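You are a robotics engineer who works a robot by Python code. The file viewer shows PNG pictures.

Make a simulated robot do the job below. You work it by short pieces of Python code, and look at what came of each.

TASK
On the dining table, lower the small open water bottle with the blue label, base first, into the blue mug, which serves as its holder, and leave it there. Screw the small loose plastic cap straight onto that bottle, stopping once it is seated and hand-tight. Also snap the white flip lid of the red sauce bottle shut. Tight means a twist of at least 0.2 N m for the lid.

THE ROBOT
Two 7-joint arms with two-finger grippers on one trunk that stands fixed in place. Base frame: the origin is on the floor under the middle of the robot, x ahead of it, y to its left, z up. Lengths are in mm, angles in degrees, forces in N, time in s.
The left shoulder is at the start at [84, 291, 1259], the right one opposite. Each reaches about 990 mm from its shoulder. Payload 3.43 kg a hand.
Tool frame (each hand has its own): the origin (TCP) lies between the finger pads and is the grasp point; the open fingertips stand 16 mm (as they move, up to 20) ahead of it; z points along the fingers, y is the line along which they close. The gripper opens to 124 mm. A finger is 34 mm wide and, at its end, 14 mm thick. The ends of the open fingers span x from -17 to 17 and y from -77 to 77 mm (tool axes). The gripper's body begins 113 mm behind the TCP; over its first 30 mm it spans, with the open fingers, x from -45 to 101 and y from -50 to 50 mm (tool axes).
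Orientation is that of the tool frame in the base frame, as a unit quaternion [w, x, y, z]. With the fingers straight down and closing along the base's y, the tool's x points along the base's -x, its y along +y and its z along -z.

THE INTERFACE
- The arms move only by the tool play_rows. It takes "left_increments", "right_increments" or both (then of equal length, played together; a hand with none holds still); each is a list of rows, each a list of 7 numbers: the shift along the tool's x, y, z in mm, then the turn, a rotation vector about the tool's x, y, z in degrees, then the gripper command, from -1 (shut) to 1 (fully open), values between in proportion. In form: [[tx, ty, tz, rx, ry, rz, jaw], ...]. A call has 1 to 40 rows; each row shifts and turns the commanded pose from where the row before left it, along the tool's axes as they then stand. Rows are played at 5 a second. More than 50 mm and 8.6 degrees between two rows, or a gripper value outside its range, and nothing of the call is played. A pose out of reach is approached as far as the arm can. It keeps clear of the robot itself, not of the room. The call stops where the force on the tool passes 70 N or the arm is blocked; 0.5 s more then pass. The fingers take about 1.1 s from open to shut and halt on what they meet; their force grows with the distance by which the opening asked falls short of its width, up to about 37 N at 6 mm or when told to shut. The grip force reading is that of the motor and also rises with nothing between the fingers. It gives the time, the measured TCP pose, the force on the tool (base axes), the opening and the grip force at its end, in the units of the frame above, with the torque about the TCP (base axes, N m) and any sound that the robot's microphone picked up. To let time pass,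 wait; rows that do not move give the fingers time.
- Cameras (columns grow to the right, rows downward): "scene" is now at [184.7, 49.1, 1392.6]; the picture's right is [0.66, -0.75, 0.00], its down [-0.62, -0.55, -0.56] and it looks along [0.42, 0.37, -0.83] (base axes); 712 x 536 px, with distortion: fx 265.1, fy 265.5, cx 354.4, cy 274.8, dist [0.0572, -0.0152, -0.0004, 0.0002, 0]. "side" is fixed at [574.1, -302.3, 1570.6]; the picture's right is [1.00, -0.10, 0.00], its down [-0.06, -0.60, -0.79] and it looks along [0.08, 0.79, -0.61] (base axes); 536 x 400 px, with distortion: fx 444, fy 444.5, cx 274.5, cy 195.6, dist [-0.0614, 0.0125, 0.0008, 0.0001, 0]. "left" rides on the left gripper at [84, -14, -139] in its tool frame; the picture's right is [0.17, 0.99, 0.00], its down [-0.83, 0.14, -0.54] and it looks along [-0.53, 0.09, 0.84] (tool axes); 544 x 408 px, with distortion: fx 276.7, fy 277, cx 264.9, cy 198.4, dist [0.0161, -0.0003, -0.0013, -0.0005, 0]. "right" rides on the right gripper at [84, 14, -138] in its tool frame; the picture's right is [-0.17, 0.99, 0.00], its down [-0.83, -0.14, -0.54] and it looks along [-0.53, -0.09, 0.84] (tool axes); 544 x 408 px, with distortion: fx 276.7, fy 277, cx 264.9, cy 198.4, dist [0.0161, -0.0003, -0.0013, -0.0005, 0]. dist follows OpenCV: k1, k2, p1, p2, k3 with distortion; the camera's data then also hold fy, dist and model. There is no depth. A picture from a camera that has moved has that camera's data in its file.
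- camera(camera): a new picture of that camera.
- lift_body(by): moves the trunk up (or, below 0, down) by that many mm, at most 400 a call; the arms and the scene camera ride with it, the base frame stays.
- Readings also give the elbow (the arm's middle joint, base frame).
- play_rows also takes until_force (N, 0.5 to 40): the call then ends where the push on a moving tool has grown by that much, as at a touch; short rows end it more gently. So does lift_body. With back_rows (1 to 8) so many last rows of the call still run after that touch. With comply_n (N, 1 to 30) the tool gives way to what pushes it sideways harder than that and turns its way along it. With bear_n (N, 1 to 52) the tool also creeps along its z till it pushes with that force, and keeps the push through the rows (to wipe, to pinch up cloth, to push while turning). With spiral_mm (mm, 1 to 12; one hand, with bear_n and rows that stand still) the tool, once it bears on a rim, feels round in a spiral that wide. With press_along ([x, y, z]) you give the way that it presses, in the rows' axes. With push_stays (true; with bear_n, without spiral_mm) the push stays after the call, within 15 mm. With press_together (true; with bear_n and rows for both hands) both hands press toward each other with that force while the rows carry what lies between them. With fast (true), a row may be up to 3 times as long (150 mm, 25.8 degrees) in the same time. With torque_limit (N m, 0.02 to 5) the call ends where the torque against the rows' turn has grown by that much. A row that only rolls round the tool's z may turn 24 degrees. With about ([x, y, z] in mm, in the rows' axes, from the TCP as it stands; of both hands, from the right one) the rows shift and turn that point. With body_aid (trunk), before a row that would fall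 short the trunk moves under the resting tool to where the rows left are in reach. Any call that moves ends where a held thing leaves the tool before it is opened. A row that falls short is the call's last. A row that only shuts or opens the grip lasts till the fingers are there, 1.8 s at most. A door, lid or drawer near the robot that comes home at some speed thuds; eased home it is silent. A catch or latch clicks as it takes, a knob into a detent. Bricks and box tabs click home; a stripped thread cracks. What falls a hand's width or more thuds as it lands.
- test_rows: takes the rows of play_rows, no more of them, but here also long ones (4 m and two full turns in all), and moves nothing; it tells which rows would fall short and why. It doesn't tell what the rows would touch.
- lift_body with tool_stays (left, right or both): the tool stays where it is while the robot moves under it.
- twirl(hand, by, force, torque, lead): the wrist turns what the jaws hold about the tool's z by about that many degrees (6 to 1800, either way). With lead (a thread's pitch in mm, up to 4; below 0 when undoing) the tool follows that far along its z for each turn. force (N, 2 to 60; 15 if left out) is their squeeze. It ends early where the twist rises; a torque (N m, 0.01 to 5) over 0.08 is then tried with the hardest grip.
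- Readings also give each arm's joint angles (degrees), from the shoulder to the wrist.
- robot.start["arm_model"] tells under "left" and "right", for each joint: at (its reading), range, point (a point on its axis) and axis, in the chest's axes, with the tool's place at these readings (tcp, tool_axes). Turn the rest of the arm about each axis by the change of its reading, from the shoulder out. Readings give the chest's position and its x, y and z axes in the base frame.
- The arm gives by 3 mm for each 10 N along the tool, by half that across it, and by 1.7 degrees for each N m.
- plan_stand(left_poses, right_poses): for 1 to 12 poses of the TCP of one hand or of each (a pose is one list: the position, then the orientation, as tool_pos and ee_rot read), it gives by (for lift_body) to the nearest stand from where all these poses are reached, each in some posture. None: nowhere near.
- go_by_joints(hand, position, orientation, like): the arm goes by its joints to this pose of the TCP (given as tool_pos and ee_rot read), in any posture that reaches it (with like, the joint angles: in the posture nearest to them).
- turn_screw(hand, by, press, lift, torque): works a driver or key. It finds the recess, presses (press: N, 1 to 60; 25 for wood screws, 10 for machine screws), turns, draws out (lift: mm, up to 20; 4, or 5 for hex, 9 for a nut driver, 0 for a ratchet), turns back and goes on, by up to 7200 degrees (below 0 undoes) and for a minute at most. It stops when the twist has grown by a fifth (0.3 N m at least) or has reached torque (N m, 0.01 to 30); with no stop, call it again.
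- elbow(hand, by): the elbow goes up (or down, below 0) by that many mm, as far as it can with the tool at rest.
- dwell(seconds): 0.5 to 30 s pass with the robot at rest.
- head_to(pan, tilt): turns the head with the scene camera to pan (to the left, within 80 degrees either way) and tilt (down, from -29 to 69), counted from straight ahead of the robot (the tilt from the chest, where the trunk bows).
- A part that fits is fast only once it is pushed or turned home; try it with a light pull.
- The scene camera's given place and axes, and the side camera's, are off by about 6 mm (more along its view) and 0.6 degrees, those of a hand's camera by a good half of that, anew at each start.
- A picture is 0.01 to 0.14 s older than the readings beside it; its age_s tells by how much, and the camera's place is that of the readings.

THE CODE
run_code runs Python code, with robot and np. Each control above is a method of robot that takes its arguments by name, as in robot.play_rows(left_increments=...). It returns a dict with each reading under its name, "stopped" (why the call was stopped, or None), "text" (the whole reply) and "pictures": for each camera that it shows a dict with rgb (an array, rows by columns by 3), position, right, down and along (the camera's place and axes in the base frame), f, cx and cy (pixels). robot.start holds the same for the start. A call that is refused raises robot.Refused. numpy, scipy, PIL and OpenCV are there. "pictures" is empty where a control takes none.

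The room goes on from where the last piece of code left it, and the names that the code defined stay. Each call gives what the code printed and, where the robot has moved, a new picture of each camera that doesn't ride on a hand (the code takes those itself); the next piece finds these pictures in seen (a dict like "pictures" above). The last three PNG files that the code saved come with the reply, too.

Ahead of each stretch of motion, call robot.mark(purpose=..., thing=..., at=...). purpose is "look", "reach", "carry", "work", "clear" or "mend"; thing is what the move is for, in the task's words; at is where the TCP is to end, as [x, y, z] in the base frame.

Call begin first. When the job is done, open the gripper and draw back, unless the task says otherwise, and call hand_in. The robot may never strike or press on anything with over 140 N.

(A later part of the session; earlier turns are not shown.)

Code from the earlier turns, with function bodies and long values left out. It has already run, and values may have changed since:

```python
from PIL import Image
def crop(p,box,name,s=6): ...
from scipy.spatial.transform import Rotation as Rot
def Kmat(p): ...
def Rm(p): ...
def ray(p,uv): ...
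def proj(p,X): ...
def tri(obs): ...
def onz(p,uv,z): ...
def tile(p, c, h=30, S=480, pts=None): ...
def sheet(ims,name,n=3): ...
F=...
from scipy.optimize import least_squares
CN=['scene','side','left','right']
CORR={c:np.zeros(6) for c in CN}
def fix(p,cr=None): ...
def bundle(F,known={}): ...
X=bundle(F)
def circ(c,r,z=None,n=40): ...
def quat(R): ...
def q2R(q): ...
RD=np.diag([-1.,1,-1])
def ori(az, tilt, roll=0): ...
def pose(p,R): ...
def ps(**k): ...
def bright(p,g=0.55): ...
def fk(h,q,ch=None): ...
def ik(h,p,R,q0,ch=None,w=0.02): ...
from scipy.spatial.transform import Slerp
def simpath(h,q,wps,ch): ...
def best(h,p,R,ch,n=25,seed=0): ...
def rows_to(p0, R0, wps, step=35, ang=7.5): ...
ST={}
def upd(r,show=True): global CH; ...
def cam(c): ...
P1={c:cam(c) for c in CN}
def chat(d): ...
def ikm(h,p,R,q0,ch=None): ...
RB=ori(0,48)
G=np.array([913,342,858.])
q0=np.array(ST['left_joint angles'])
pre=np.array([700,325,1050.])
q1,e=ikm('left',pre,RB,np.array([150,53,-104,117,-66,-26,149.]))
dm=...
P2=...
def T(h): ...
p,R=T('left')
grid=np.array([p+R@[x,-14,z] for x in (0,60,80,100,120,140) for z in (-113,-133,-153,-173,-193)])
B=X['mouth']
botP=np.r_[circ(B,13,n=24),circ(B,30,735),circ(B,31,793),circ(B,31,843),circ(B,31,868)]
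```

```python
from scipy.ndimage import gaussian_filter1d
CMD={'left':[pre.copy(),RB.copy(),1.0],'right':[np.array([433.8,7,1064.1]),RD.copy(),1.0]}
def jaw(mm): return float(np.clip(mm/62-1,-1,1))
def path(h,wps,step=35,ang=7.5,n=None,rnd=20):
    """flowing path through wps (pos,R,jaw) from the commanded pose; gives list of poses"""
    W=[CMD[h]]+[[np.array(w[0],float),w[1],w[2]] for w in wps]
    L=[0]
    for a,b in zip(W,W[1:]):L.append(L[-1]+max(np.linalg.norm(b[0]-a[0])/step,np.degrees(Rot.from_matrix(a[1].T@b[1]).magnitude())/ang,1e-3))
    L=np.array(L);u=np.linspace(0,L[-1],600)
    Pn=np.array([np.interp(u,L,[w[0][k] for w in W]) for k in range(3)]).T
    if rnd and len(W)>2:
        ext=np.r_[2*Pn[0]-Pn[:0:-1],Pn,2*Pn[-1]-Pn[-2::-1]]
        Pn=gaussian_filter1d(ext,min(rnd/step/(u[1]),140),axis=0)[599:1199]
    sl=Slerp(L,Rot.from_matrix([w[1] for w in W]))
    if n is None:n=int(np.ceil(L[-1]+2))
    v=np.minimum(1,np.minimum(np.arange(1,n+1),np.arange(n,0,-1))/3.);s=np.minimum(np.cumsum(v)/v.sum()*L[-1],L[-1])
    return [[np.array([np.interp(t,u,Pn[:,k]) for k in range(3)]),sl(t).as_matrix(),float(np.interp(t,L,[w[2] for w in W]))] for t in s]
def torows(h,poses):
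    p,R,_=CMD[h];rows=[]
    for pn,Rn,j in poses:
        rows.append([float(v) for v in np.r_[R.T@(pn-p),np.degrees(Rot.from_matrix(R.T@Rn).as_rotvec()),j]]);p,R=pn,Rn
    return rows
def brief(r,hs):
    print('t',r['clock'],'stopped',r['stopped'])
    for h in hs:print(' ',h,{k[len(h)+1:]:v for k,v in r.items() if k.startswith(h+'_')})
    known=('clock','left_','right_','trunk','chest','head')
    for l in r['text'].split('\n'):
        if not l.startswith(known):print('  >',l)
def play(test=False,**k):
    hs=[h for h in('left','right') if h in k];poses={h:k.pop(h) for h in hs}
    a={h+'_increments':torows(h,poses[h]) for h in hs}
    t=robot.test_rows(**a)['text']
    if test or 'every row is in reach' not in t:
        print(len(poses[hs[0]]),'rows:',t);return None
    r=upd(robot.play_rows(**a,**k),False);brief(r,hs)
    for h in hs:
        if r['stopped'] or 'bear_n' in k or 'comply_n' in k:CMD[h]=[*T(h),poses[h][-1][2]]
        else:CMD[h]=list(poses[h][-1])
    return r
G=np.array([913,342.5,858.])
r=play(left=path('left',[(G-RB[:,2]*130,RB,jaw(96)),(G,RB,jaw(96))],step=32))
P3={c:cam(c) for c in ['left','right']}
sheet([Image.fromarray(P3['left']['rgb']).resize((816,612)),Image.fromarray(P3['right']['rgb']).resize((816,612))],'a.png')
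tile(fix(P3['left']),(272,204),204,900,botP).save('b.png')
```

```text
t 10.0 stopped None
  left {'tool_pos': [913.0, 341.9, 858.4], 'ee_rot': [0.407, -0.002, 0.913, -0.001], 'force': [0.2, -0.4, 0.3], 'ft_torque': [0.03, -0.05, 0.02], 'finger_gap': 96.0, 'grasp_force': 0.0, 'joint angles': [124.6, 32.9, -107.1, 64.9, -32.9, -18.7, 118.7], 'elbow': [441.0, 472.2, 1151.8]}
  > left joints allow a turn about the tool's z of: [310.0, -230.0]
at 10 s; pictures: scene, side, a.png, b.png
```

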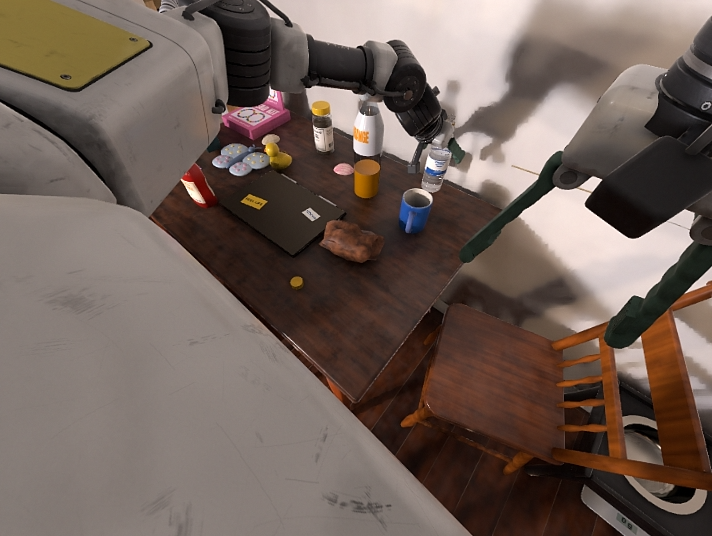

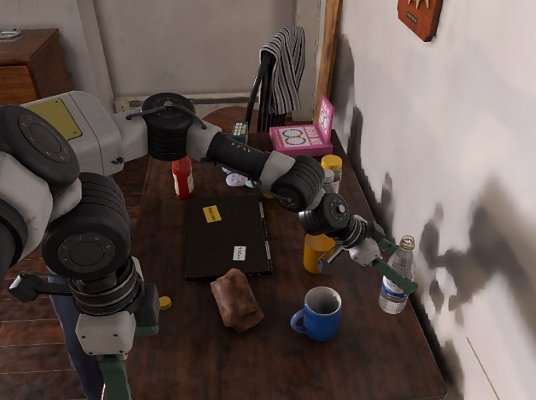

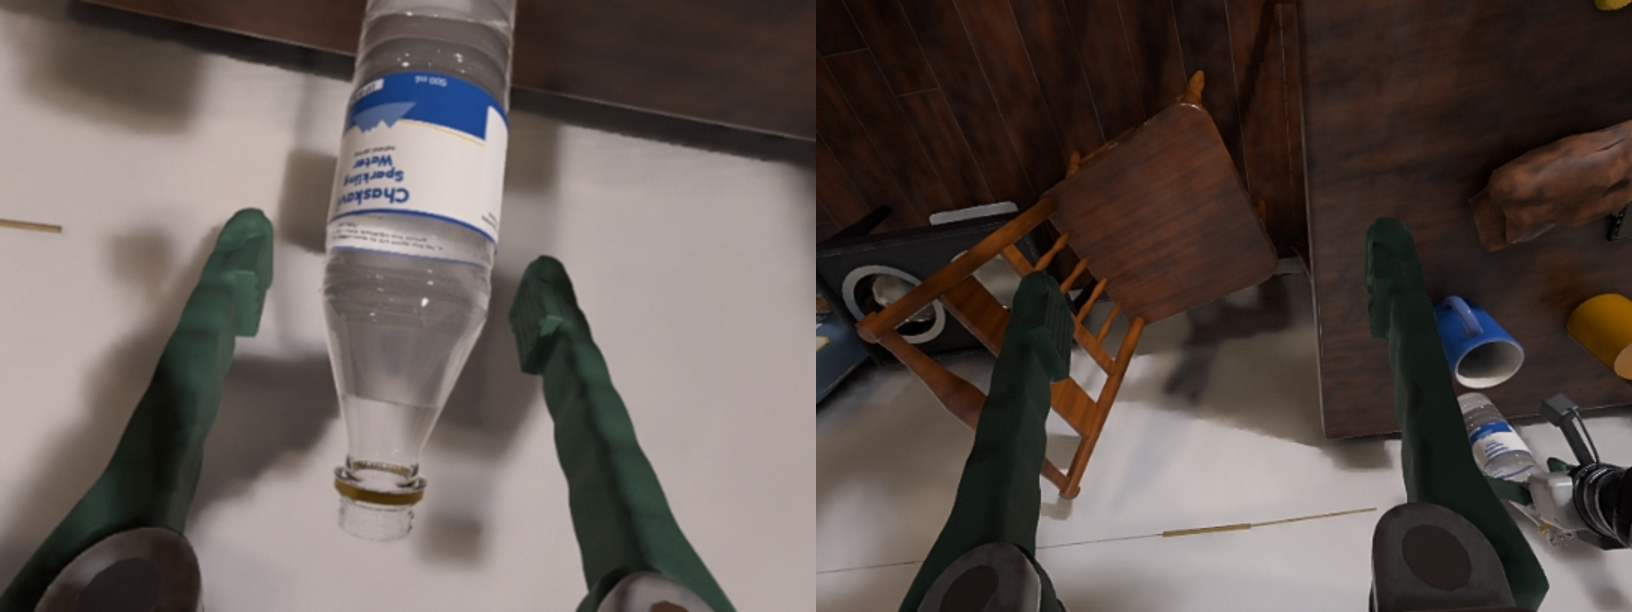

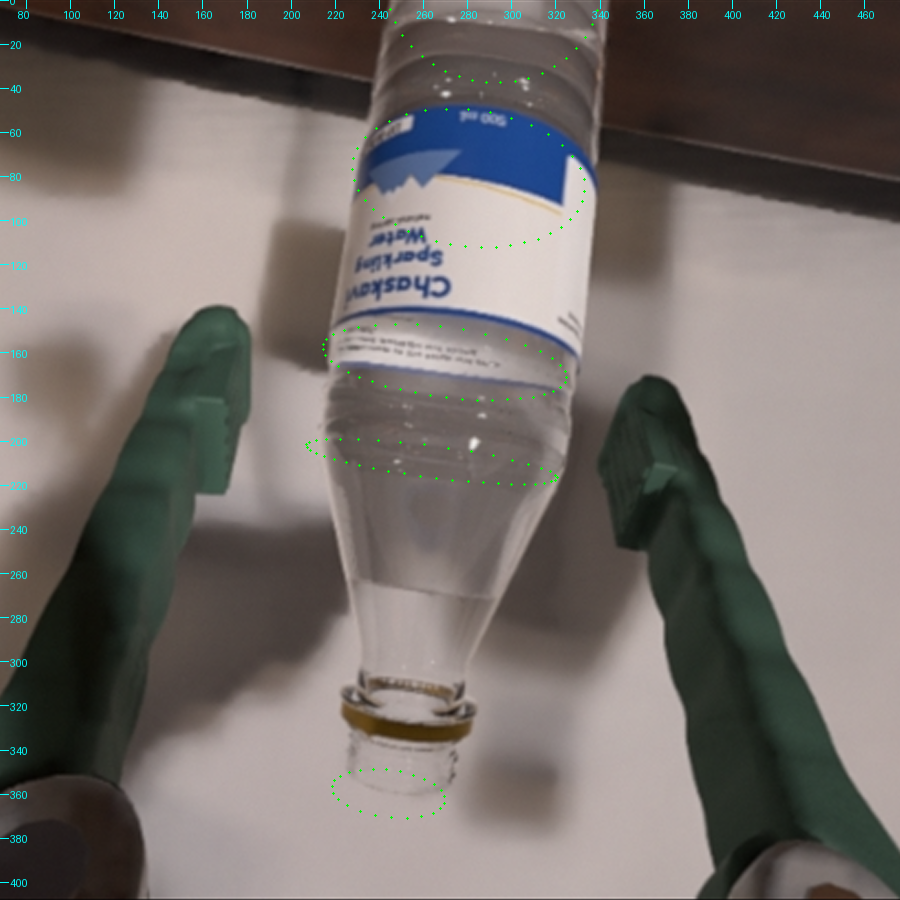

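```python
l1,l2,l3,r1=P1['left'],P2['left'],P3['left'],P1['right']
s2=P2['scene']
sheet([tile(l3,(251,338),40),tile(l3,(165,185),50),tile(l3,(360,212),50),
tile(l2,(453,187),30),tile(l1,(193,109),15),tile(l1,(264,219),20),
tile(l1,(528,225),15),tile(r1,(493,353),15),tile(r1,(447,241),30),tile(l1,(343,370),20),tile(s2,(449,121),12),tile(s2,(173,146),12)],'a.png')
p,R=T('left')
for nm,q in (('raw',l3),('fixed',fix(l3))):print(nm,R.T@(q['position']-p),proj(q,[p+R@[0,-48,0],p,p+R@[0,48,0]]).round(1))
```

```text
raw [  83.76882117  -14.75309265 -138.01123453] [[183.1 181.4]
 [266.2 193.2]
 [345.  204.3]]
fixed [  79.93050885  -14.07112221 -131.16148598] [[178.4 181.1]
 [265.9 193.7]
 [348.6 205.6]]
at 10 s; pictures: a.png
```

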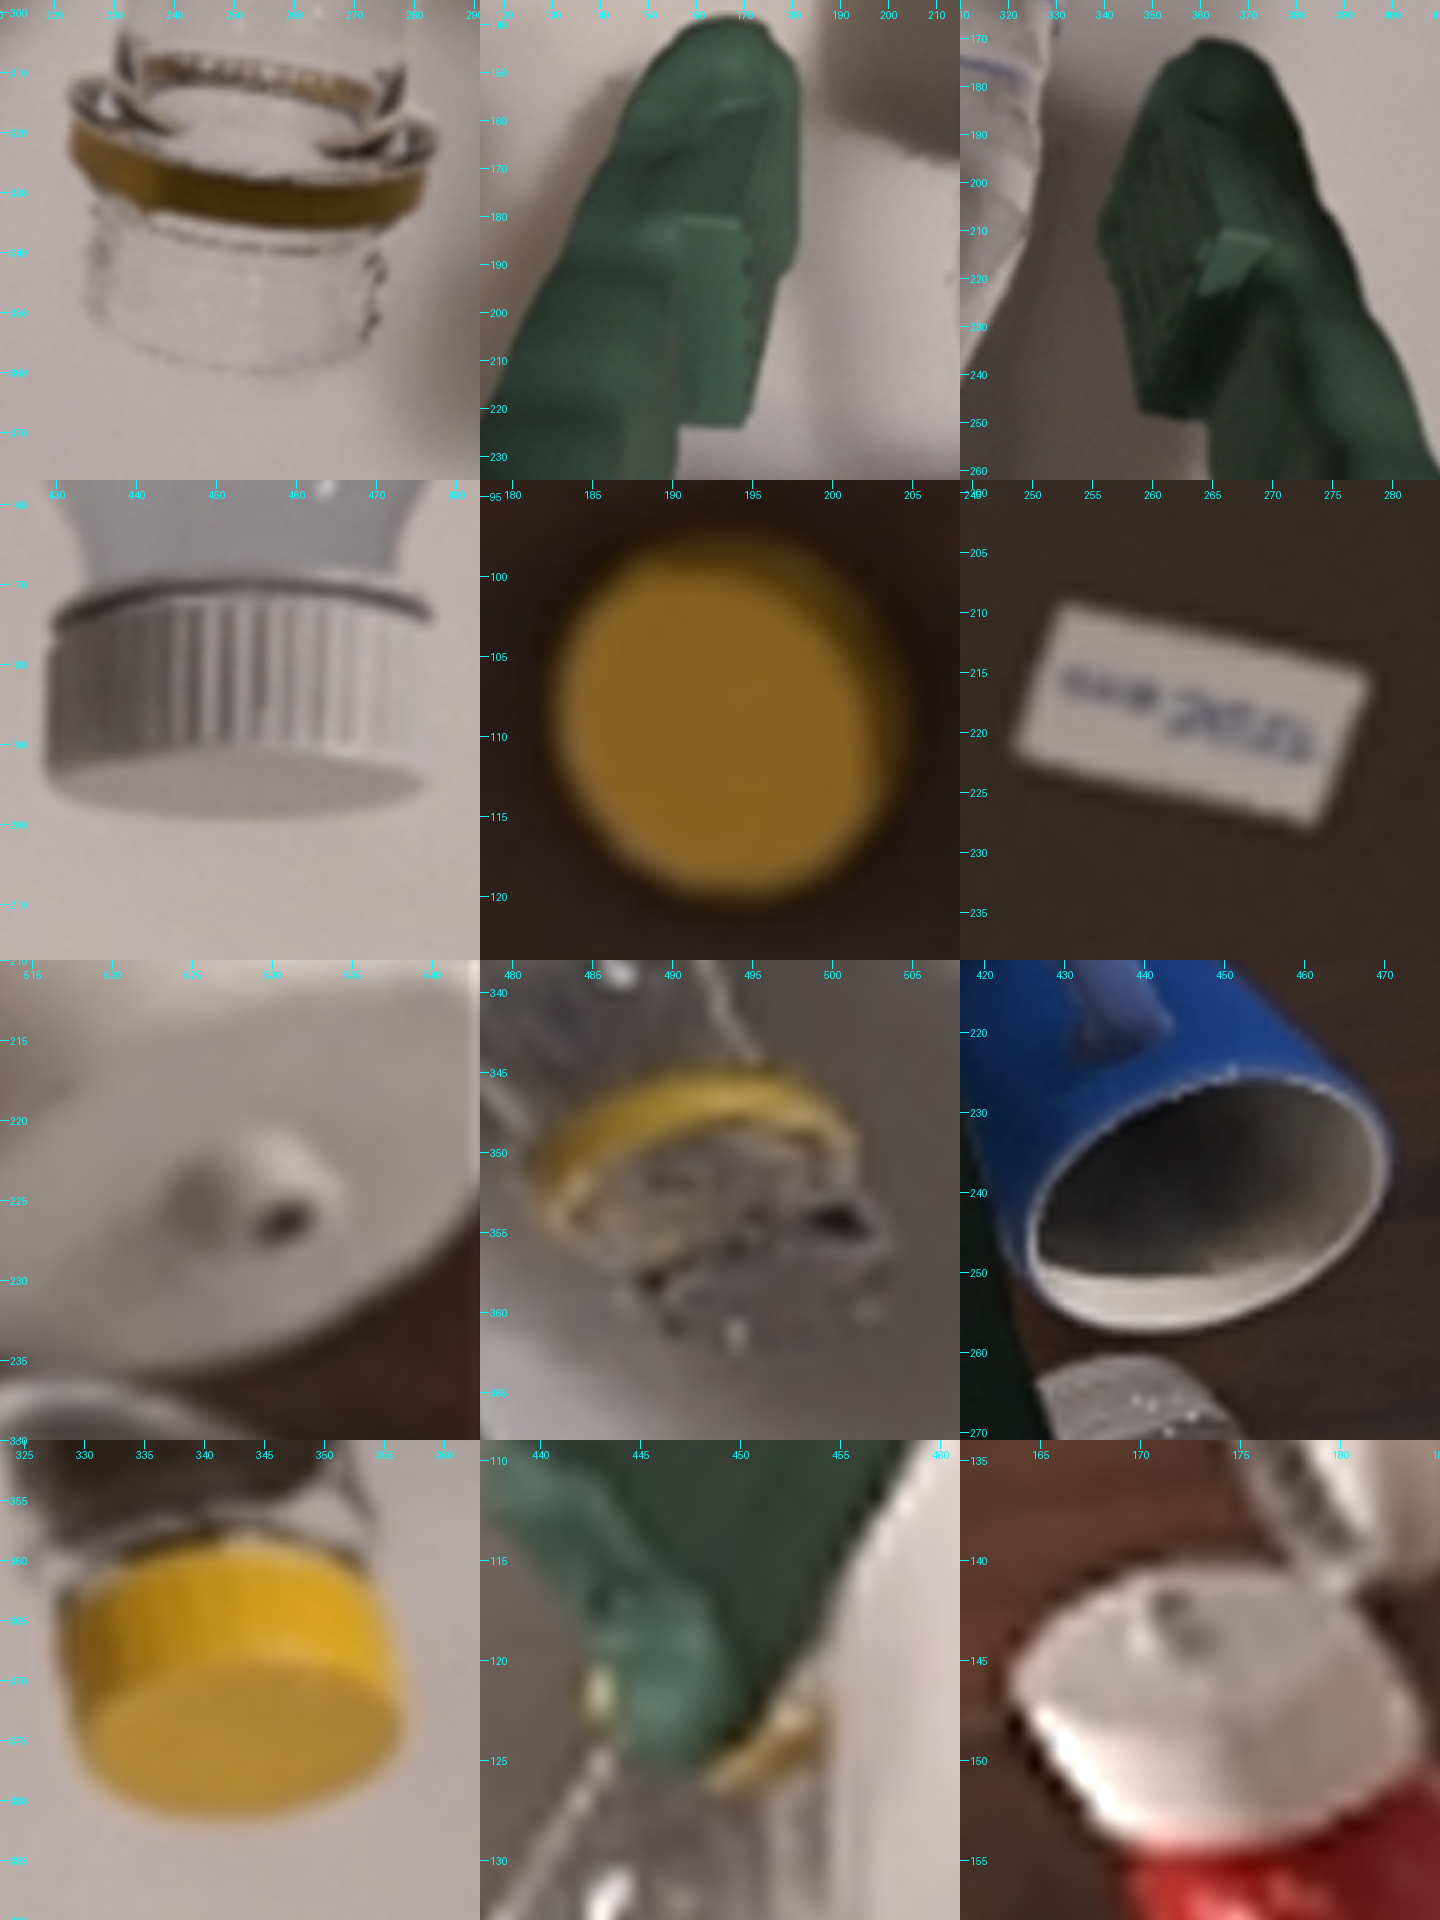

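```python
F['mouth']+= [(l2,(271.0,144.3)),(l3,(249.2,349.8)),(r1,(495.8,357.6))]
F['oc']+=[(l2,(452.6,195))]
F['cap']+=[(l1,(192.8,109.9))]
F['w1']+=[(l1,(278.3,215.2))];F['w2']+=[(l1,(273.6,228.2))];F['w3']+=[(l1,(248,222))];F['w4']+=[(l1,(252.4,208.8))]
F['spout']+=[(l1,(530.5,226.3)),(s2,(171.6,142.3))]
F['mug']+=[(r1,(447.9,241.1))]
F['yc']+=[(l1,(343.4,375))]
SYM=[(l3,*T('left'),(170.3,223.8),(347.8,247.5)),(l3,*T('left'),(169,181),(364.5,210.3))]
def pj(pos,R,p,Xs):
    Y=(np.atleast_2d(Xs)-pos)@R.T;x=Y[:,0]/Y[:,2];y=Y[:,1]/Y[:,2];r2=x*x+y*y;k1,k2,p1,p2,_=p['dist'];f=1+k1*r2+k2*r2*r2
    return np.c_[p['f']*(x*f+2*p1*x*y+p2*(r2+2*x*x))+p['cx'],p['fy']*(y*f+p1*(r2+2*y*y)+2*p2*x*y)+p['cy']]
def bundle2(F):
    keys=list(F);X0=np.array([tri(F[k])[0] for k in keys])
    pics=list({id(p):p for k in keys for p,_ in F[k]}.values());idx={id(p):i for i,p in enumerate(pics)};n=len(pics)
    sig={'scene':[3,3,5,.35,.35,.35],'side':[3,3,5,.35,.35,.35],'left':[1.7,1.7,3,.2,.2,.2],'right':[1.7,1.7,3,.2,.2,.2]}
    def res(x):
        cr={c:x[6*i:6*i+6] for i,c in enumerate(CN)};e=x[24:24+6*n].reshape(-1,6);Xs=x[24+6*n:].reshape(-1,3);r=[]
        for c in CN:r+=list(cr[c]/sig[c])
        r+=list((e/[.5,.5,.5,.1,.1,.1]).ravel())
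        Q=[fix(p,cr[p['name']]+e[i]) for i,p in enumerate(pics)];Q=[(q['position'],Rm(q),q) for q in Q];o=[]
        for k,Xk in zip(keys,Xs):
            for p,uv in F[k]:o+=list((pj(*Q[idx[id(p)]],Xk)[0]-uv)/(1. if k in('l1','l2') else .45))
        for (p,tp,tR,a,b),Y in zip(SYM,Xs[len(keys):]):
            q=fix(p,cr[p['name']]);o+=list(((pj(q['position'],Rm(q),q,[tp+tR@(Y*[1,-1,1]),tp+tR@Y])-[a,b])/.7).ravel())
        o=np.array(o);o=np.sign(o)*np.sqrt(8*(np.sqrt(1+o*o/4)-1))
        return np.r_[r,o]
    s=least_squares(res,np.r_[np.zeros(24+6*n),X0.ravel(),np.tile([0,48,-15.],len(SYM))],max_nfev=25)
    for i,c in enumerate(CN):CORR[c]=s.x[6*i:6*i+6];print(c,CORR[c].round(2))
    print('rms',np.sqrt(np.mean(s.fun**2)));Xs=s.x[24+6*n:].reshape(-1,3);print('pads',Xs[len(keys):].round(1))
    return dict(zip(keys,Xs))
X=bundle2(F)
for k in ('mouth','cap','mug','spout','oc','w1','y1'):print(k,X[k].round(1))
B=X['mouth']
botP=np.r_[circ(B,12.5,n=24),circ(B,30,735),circ(B,31.5,793),circ(B,31.5,841),circ(B,31,868)]
tile(fix(l3),(272,204),204,900,botP).save('b.png')
```

```text
scene [ 1.11  1.18  1.77 -0.06  0.1  -0.1 ]
side [-0.06 -1.17 -1.42  0.15  0.13  0.39]
left [-0.43  0.61  7.98 -0.13 -0.19  0.15]
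right [ 0.24 -0.54 -3.29 -0.15 -0.11 -0.07]
rms 0.4334902061745518
pads [[-14.1  46.8 -20.7]
 [ 10.2  47.3 -19.8]]
mouth [914.5 343.4 940.4]
cap [378.2 388.8 744.2]
mug [733.5 294.5 825.1]
spout [400.1 829.  906.8]
oc [ 762.7  488.  1017.4]
w1 [546.4 555.3 749.7]
y1 [456.5 724.9 748.3]
at 10 s; pictures: b.png
```

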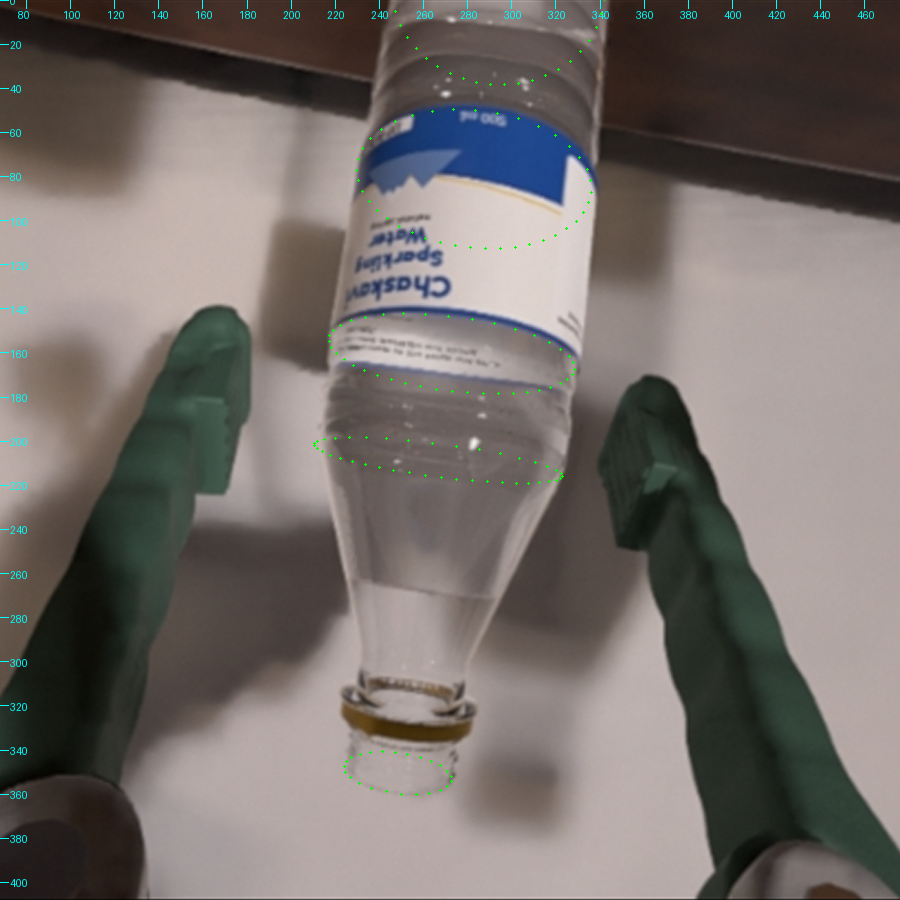

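```python
G=np.array([914.5,344.2,855.])
r=play(left=[[G,RB,jaw(80)],[G,RB,jaw(66)],[G,RB,jaw(57.5)],[G,RB,jaw(57.5)]])
l4=cam('left');tile(fix(l4),(272,204),204,900,botP).save('b.png')
```

```text
t 11.6 stopped None
  left {'tool_pos': [914.6, 343.6, 854.8], 'ee_rot': [0.408, -0.003, 0.913, -0.002], 'force': [0.2, 0.0, -0.1], 'mean force': [0.26, 0.48, 0.12], 'ft_torque': [0.0, -0.01, 0.02], 'finger_gap': 63.2, 'grasp_force': 28.3, 'joint angles': [124.3, 32.9, -107.0, 64.4, -32.5, -18.5, 118.4], 'elbow': [439.6, 472.9, 1152.1]}
  > left joints allow a turn about the tool's z of: [310.0, -230.0]
at 12 s; pictures: scene, side, b.png
```

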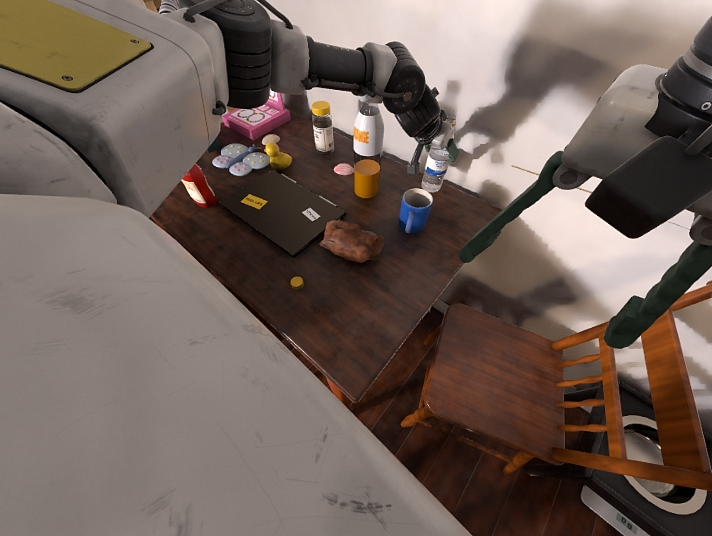

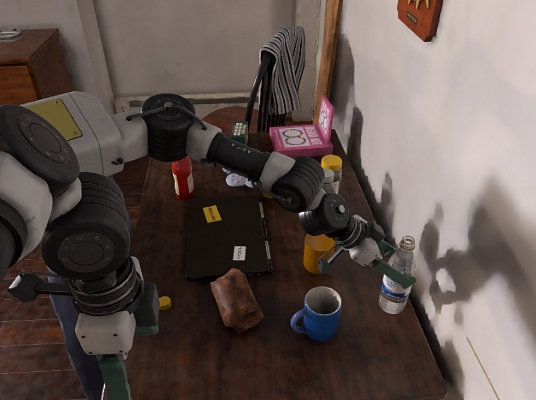

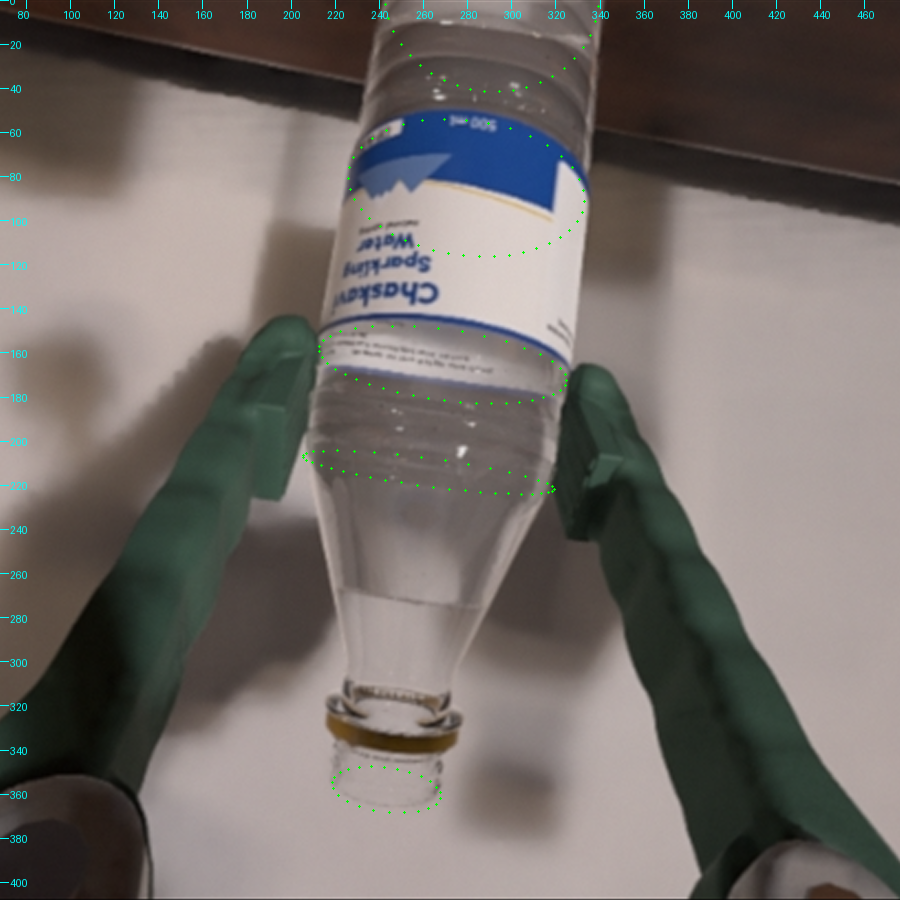

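```python
M=X['mug'].copy();JB=jaw(57.5)
robot.mark(purpose='carry',thing='water bottle into the blue mug',at=[733.5,295,861])
r=play(left=path('left',[((910,343,975),RB,JB),((M[0],M[1]+.5,980),RB,JB),((M[0],M[1]+.5,963),RB,JB)],step=22,rnd=20))
P5={c:cam(c) for c in CN}
p,R=T('left');dz=p[2]-854.8
bp=np.r_[circ(p,30,735+dz),circ(p,32,793+dz),circ(p,32,841+dz),circ(p,12.5,940.4+dz),circ(M,39)]
sheet([tile(fix(P5[c]),proj(fix(P5[c]),[M[0],M[1],870])[0],h,640,bp) for c,h in (('side',45),('scene',40),('right',55))]+[tile(fix(P5['left']),(272,204),204,640,bp)],'a.png',2)
```

```text
t 15.3 stopped None
  left {'tool_pos': [733.1, 296.1, 962.5], 'ee_rot': [0.408, -0.002, 0.913, -0.001], 'force': [0.1, 0.5, -4.5], 'ft_torque': [0.0, 0.02, 0.0], 'finger_gap': 63.2, 'grasp_force': 28.7, 'joint angles': [137.3, 47.2, -101.3, 111.8, -61.4, -35.7, 148.1], 'elbow': [378.6, 550.8, 1217.5]}
  > left joints allow a turn about the tool's z of: [330.0, -20.0]
at 15 s; pictures: scene, side, a.png
```

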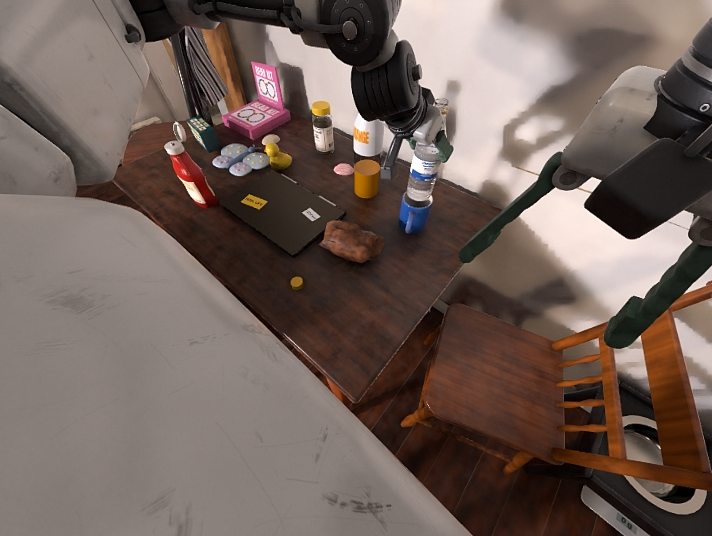

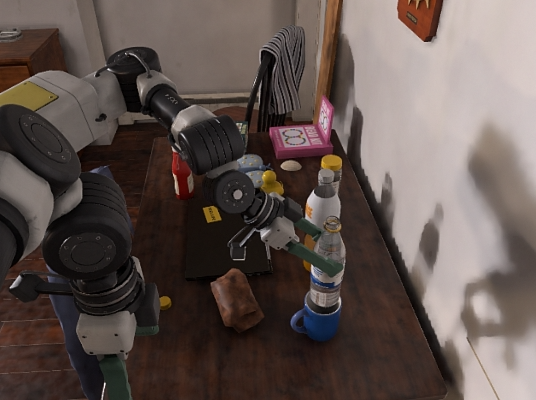

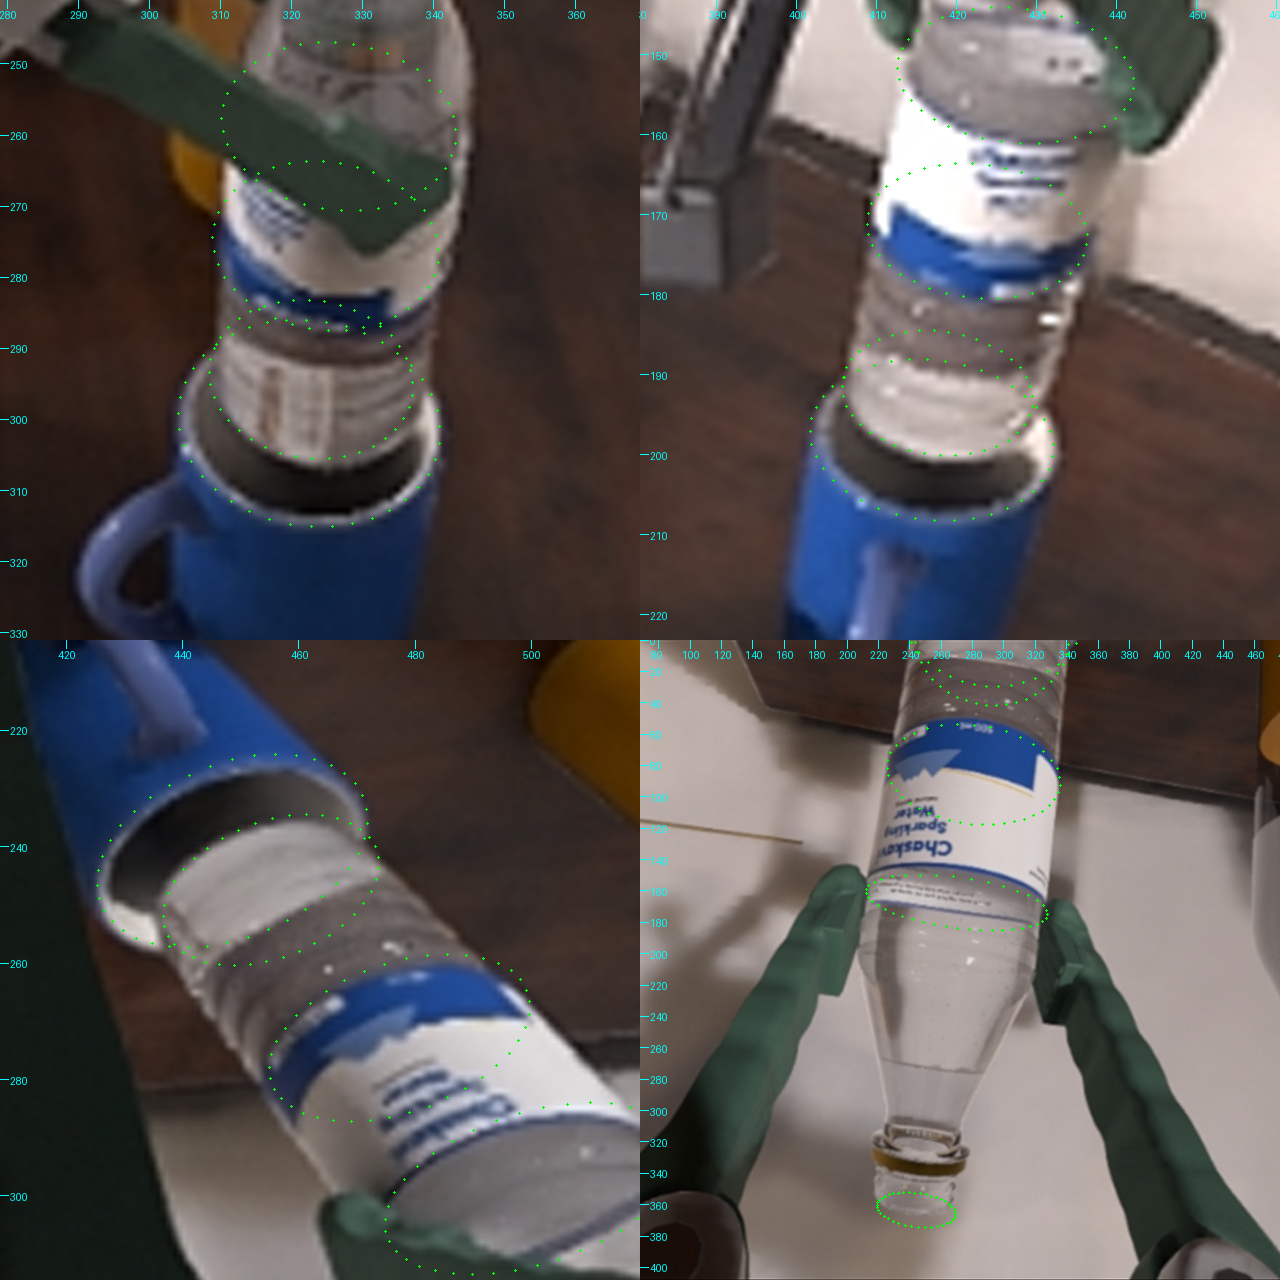

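```python
r=play(left=path('left',[((732.4,293.8,955),RB,JB),((732.4,293.8,852),RB,JB)],step=5,rnd=0),until_force=5)
P6={c:cam(c) for c in CN}
p,R=T('left');dz=p[2]-854.8
bp=np.r_[circ(M,32,841+dz),circ(M,12.5,940.4+dz),circ(M,39)]
sheet([tile(fix(P6[c]),proj(fix(P6[c]),[M[0],M[1],860])[0],h,640,bp) for c,h in (('side',45),('scene',40),('right',60))]+[tile(fix(P6['left']),(272,204),204,640,bp)],'a.png',2)
```

```text
t 20.7 stopped stopped in row 24 (left hand): the force on the tool changed by as much as was asked; the commanded pose now lies on the row's line, as far along as the tool got
  left {'tool_pos': [733.1, 293.6, 862.2], 'ee_rot': [0.408, -0.002, 0.913, 0.0], 'force': [-0.7, 0.5, -2.9], 'ft_torque': [0.07, -0.05, 0.0], 'finger_gap': 63.2, 'grasp_force': 28.5, 'joint angles': [127.2, 46.9, -106.3, 109.4, -46.5, -44.1, 139.4], 'elbow': [385.6, 550.1, 1165.8]}
  > left joints allow a turn about the tool's z of: [330.0, -40.0]
  > stopped in row 24 (left hand): the force on the tool changed by as much as was asked; the commanded pose now lies on the row's line, as far along as the tool got
at 21 s; pictures: scene, side, a.png
```

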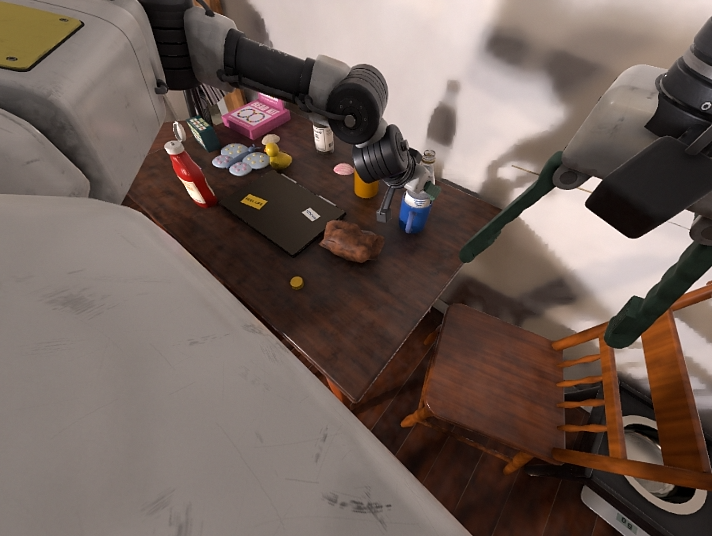

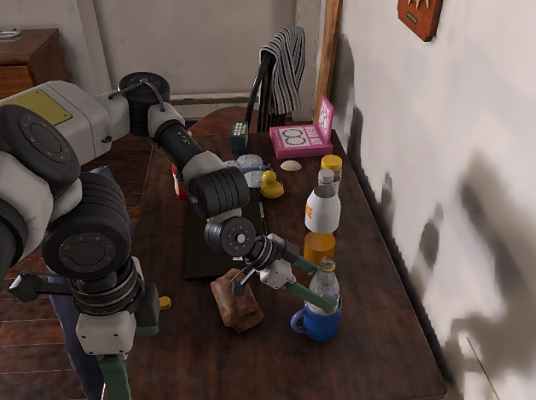

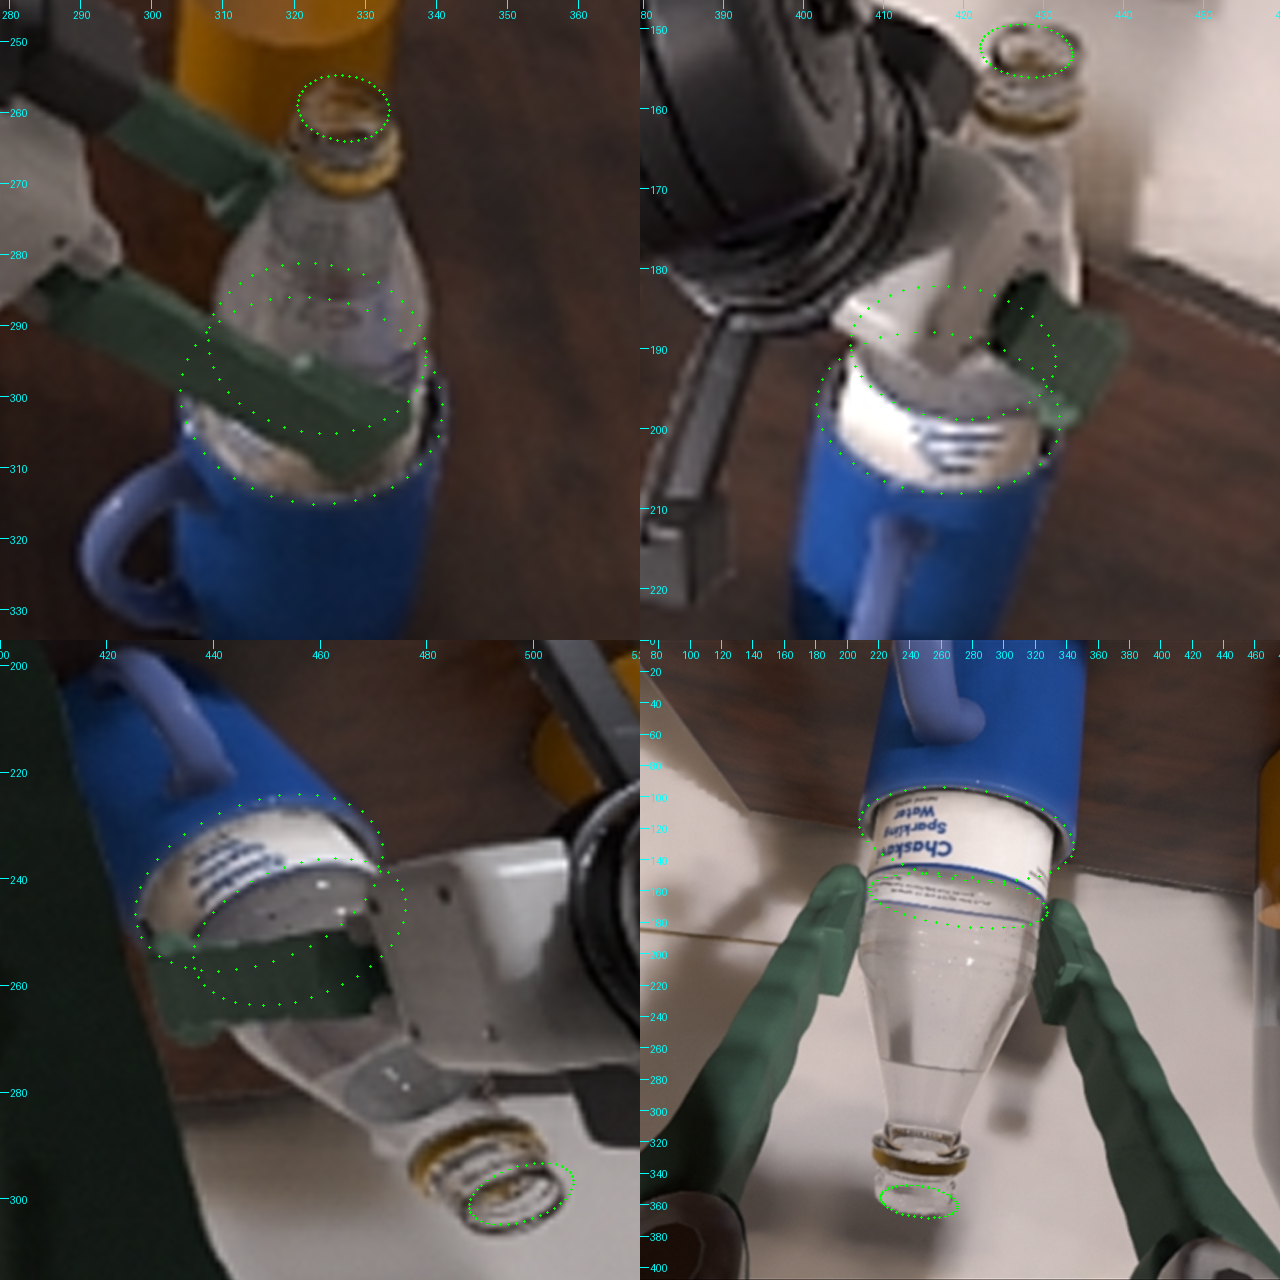

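```python
p=np.array([733.1,293.8,861.3]);back=p-RB[:,2]*95
robot.mark(purpose='clear',thing='water bottle',at=back.round().tolist())
CMD['left']=[np.array([732.4,293.8,862.2]),RB,JB]
first=[[p,RB,JB],[p,RB,jaw(76)],[p,RB,jaw(92)],[p-RB[:,2]*2,RB,jaw(92)]]
sv=CMD['left'];CMD['left']=first[-1];rest=path('left',[(back,RB,jaw(92))],step=30);CMD['left']=sv
r=play(left=first+rest)
C=X['cap'].copy();RC=ori(-10,0)
RH=ori(45,78,180);H=np.array([733.8,294,869.])
lw=[((540,335,915),ori(-5,24),jaw(75)),((C[0]+10,C[1],850),RC,jaw(55)),((C[0],C[1],805),RC,jaw(50))]
rw=[((500,70,990),ori(25,38,90),jaw(110)),(H-RH[:,2]*130,RH,jaw(96))]
play(test=True,left=path('left',lw,n=24),right=path('right',rw,n=24))
print(np.abs(np.array(torows('right',path('right',rw,n=24)))).max(0), np.linalg.norm(np.array(torows('right',path('right',rw,n=24)))[:,3:6],axis=1).max())
print(np.degrees(Rot.from_matrix(RD.T@RH).as_rotvec()))
```

```text
t 23.3 stopped None
  left {'tool_pos': [660.4, 294.2, 926.4], 'ee_rot': [0.408, -0.001, 0.913, 0.001], 'force': [0.0, -0.4, 0.4], 'ft_torque': [0.0, -0.01, -0.01], 'finger_gap': 91.9, 'grasp_force': 0.0, 'joint angles': [135.7, 50.2, -103.8, 125.6, -65.9, -43.7, 158.8], 'elbow': [365.3, 569.5, 1205.1]}
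  > left joints allow a turn about the tool's z of: [340.0, -10.0]
24 rows: every row is in reach
[ 5.59924652  6.55987472 18.20977217  3.35526605  3.63376081  6.25584089
  0.99252327] 7.373229150393251
[-88.54240977  36.67546697 109.34077006]
at 23 s; pictures: scene, side
```

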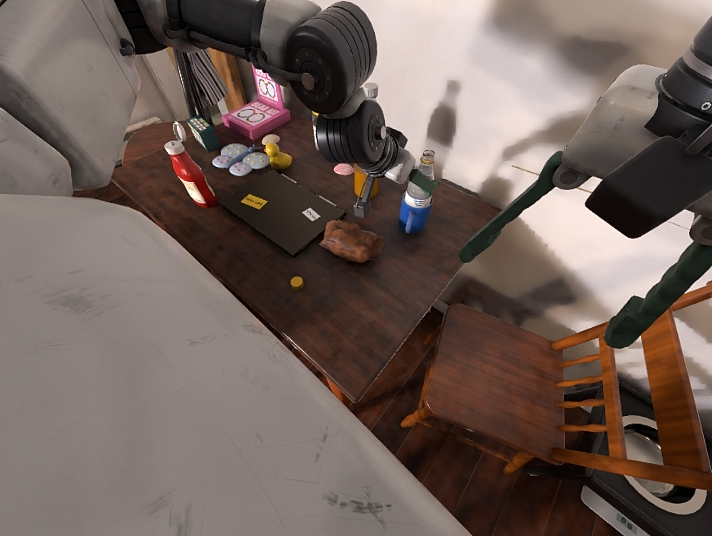

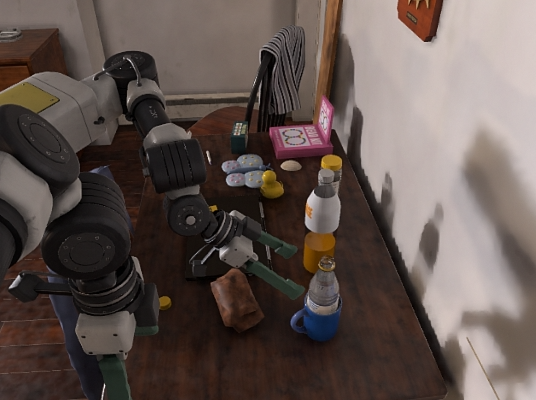

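```python
l7=cam('left')
robot.mark(purpose='reach',thing='small loose plastic cap (right hand: toward the bottle, to steady it)',at=[378,389,752])
r=play(left=path('left',lw,n=23),right=path('right',rw,n=23))
P8={c:cam(c) for c in CN}
capP=np.r_[circ(C,15),circ(C,15,C[2]-12.5)]
bp=np.r_[circ(M,32,848),circ(M,12.5,947.5),circ(M,39)]
sheet([tile(fix(P8['left']),(272,204),204,700,capP),tile(fix(P8['right']),(272,204),204,700,bp),tile(fix(P8['left']),proj(fix(P8['left']),C)[0],35,700,capP),tile(fix(l7),(272,160),130,700,bp)],'a.png',2)
```

```text
t 28.4 stopped None
  left {'tool_pos': [378.1, 389.5, 804.3], 'ee_rot': [0.0, 0.086, 0.996, 0.001], 'force': [0.2, -0.6, -0.5], 'ft_torque': [0.0, 0.04, -0.03], 'finger_gap': 51.9, 'grasp_force': 0.1, 'joint angles': [141.8, 66.8, -119.6, 139.7, -75.9, -6.4, 150.5], 'elbow': [274.0, 633.5, 1201.9]}
  right {'tool_pos': [644.4, 204.8, 896.5], 'ee_rot': [-0.239, 0.719, 0.295, 0.582], 'force': [-0.3, -0.8, -1.2], 'ft_torque': [0.01, 0.01, -0.01], 'finger_gap': 98.0, 'grasp_force': 0.1, 'joint angles': [107.5, 6.5, -108.5, 95.7, 21.2, -45.2, -105.4], 'elbow': [463.8, -303.8, 1036.3]}
  > left joints allow a turn about the tool's z of: [320.0, -20.0]
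  > right joints allow a turn about the tool's z of: [190.0, -80.0]
at 28 s; pictures: scene, side, a.png
```

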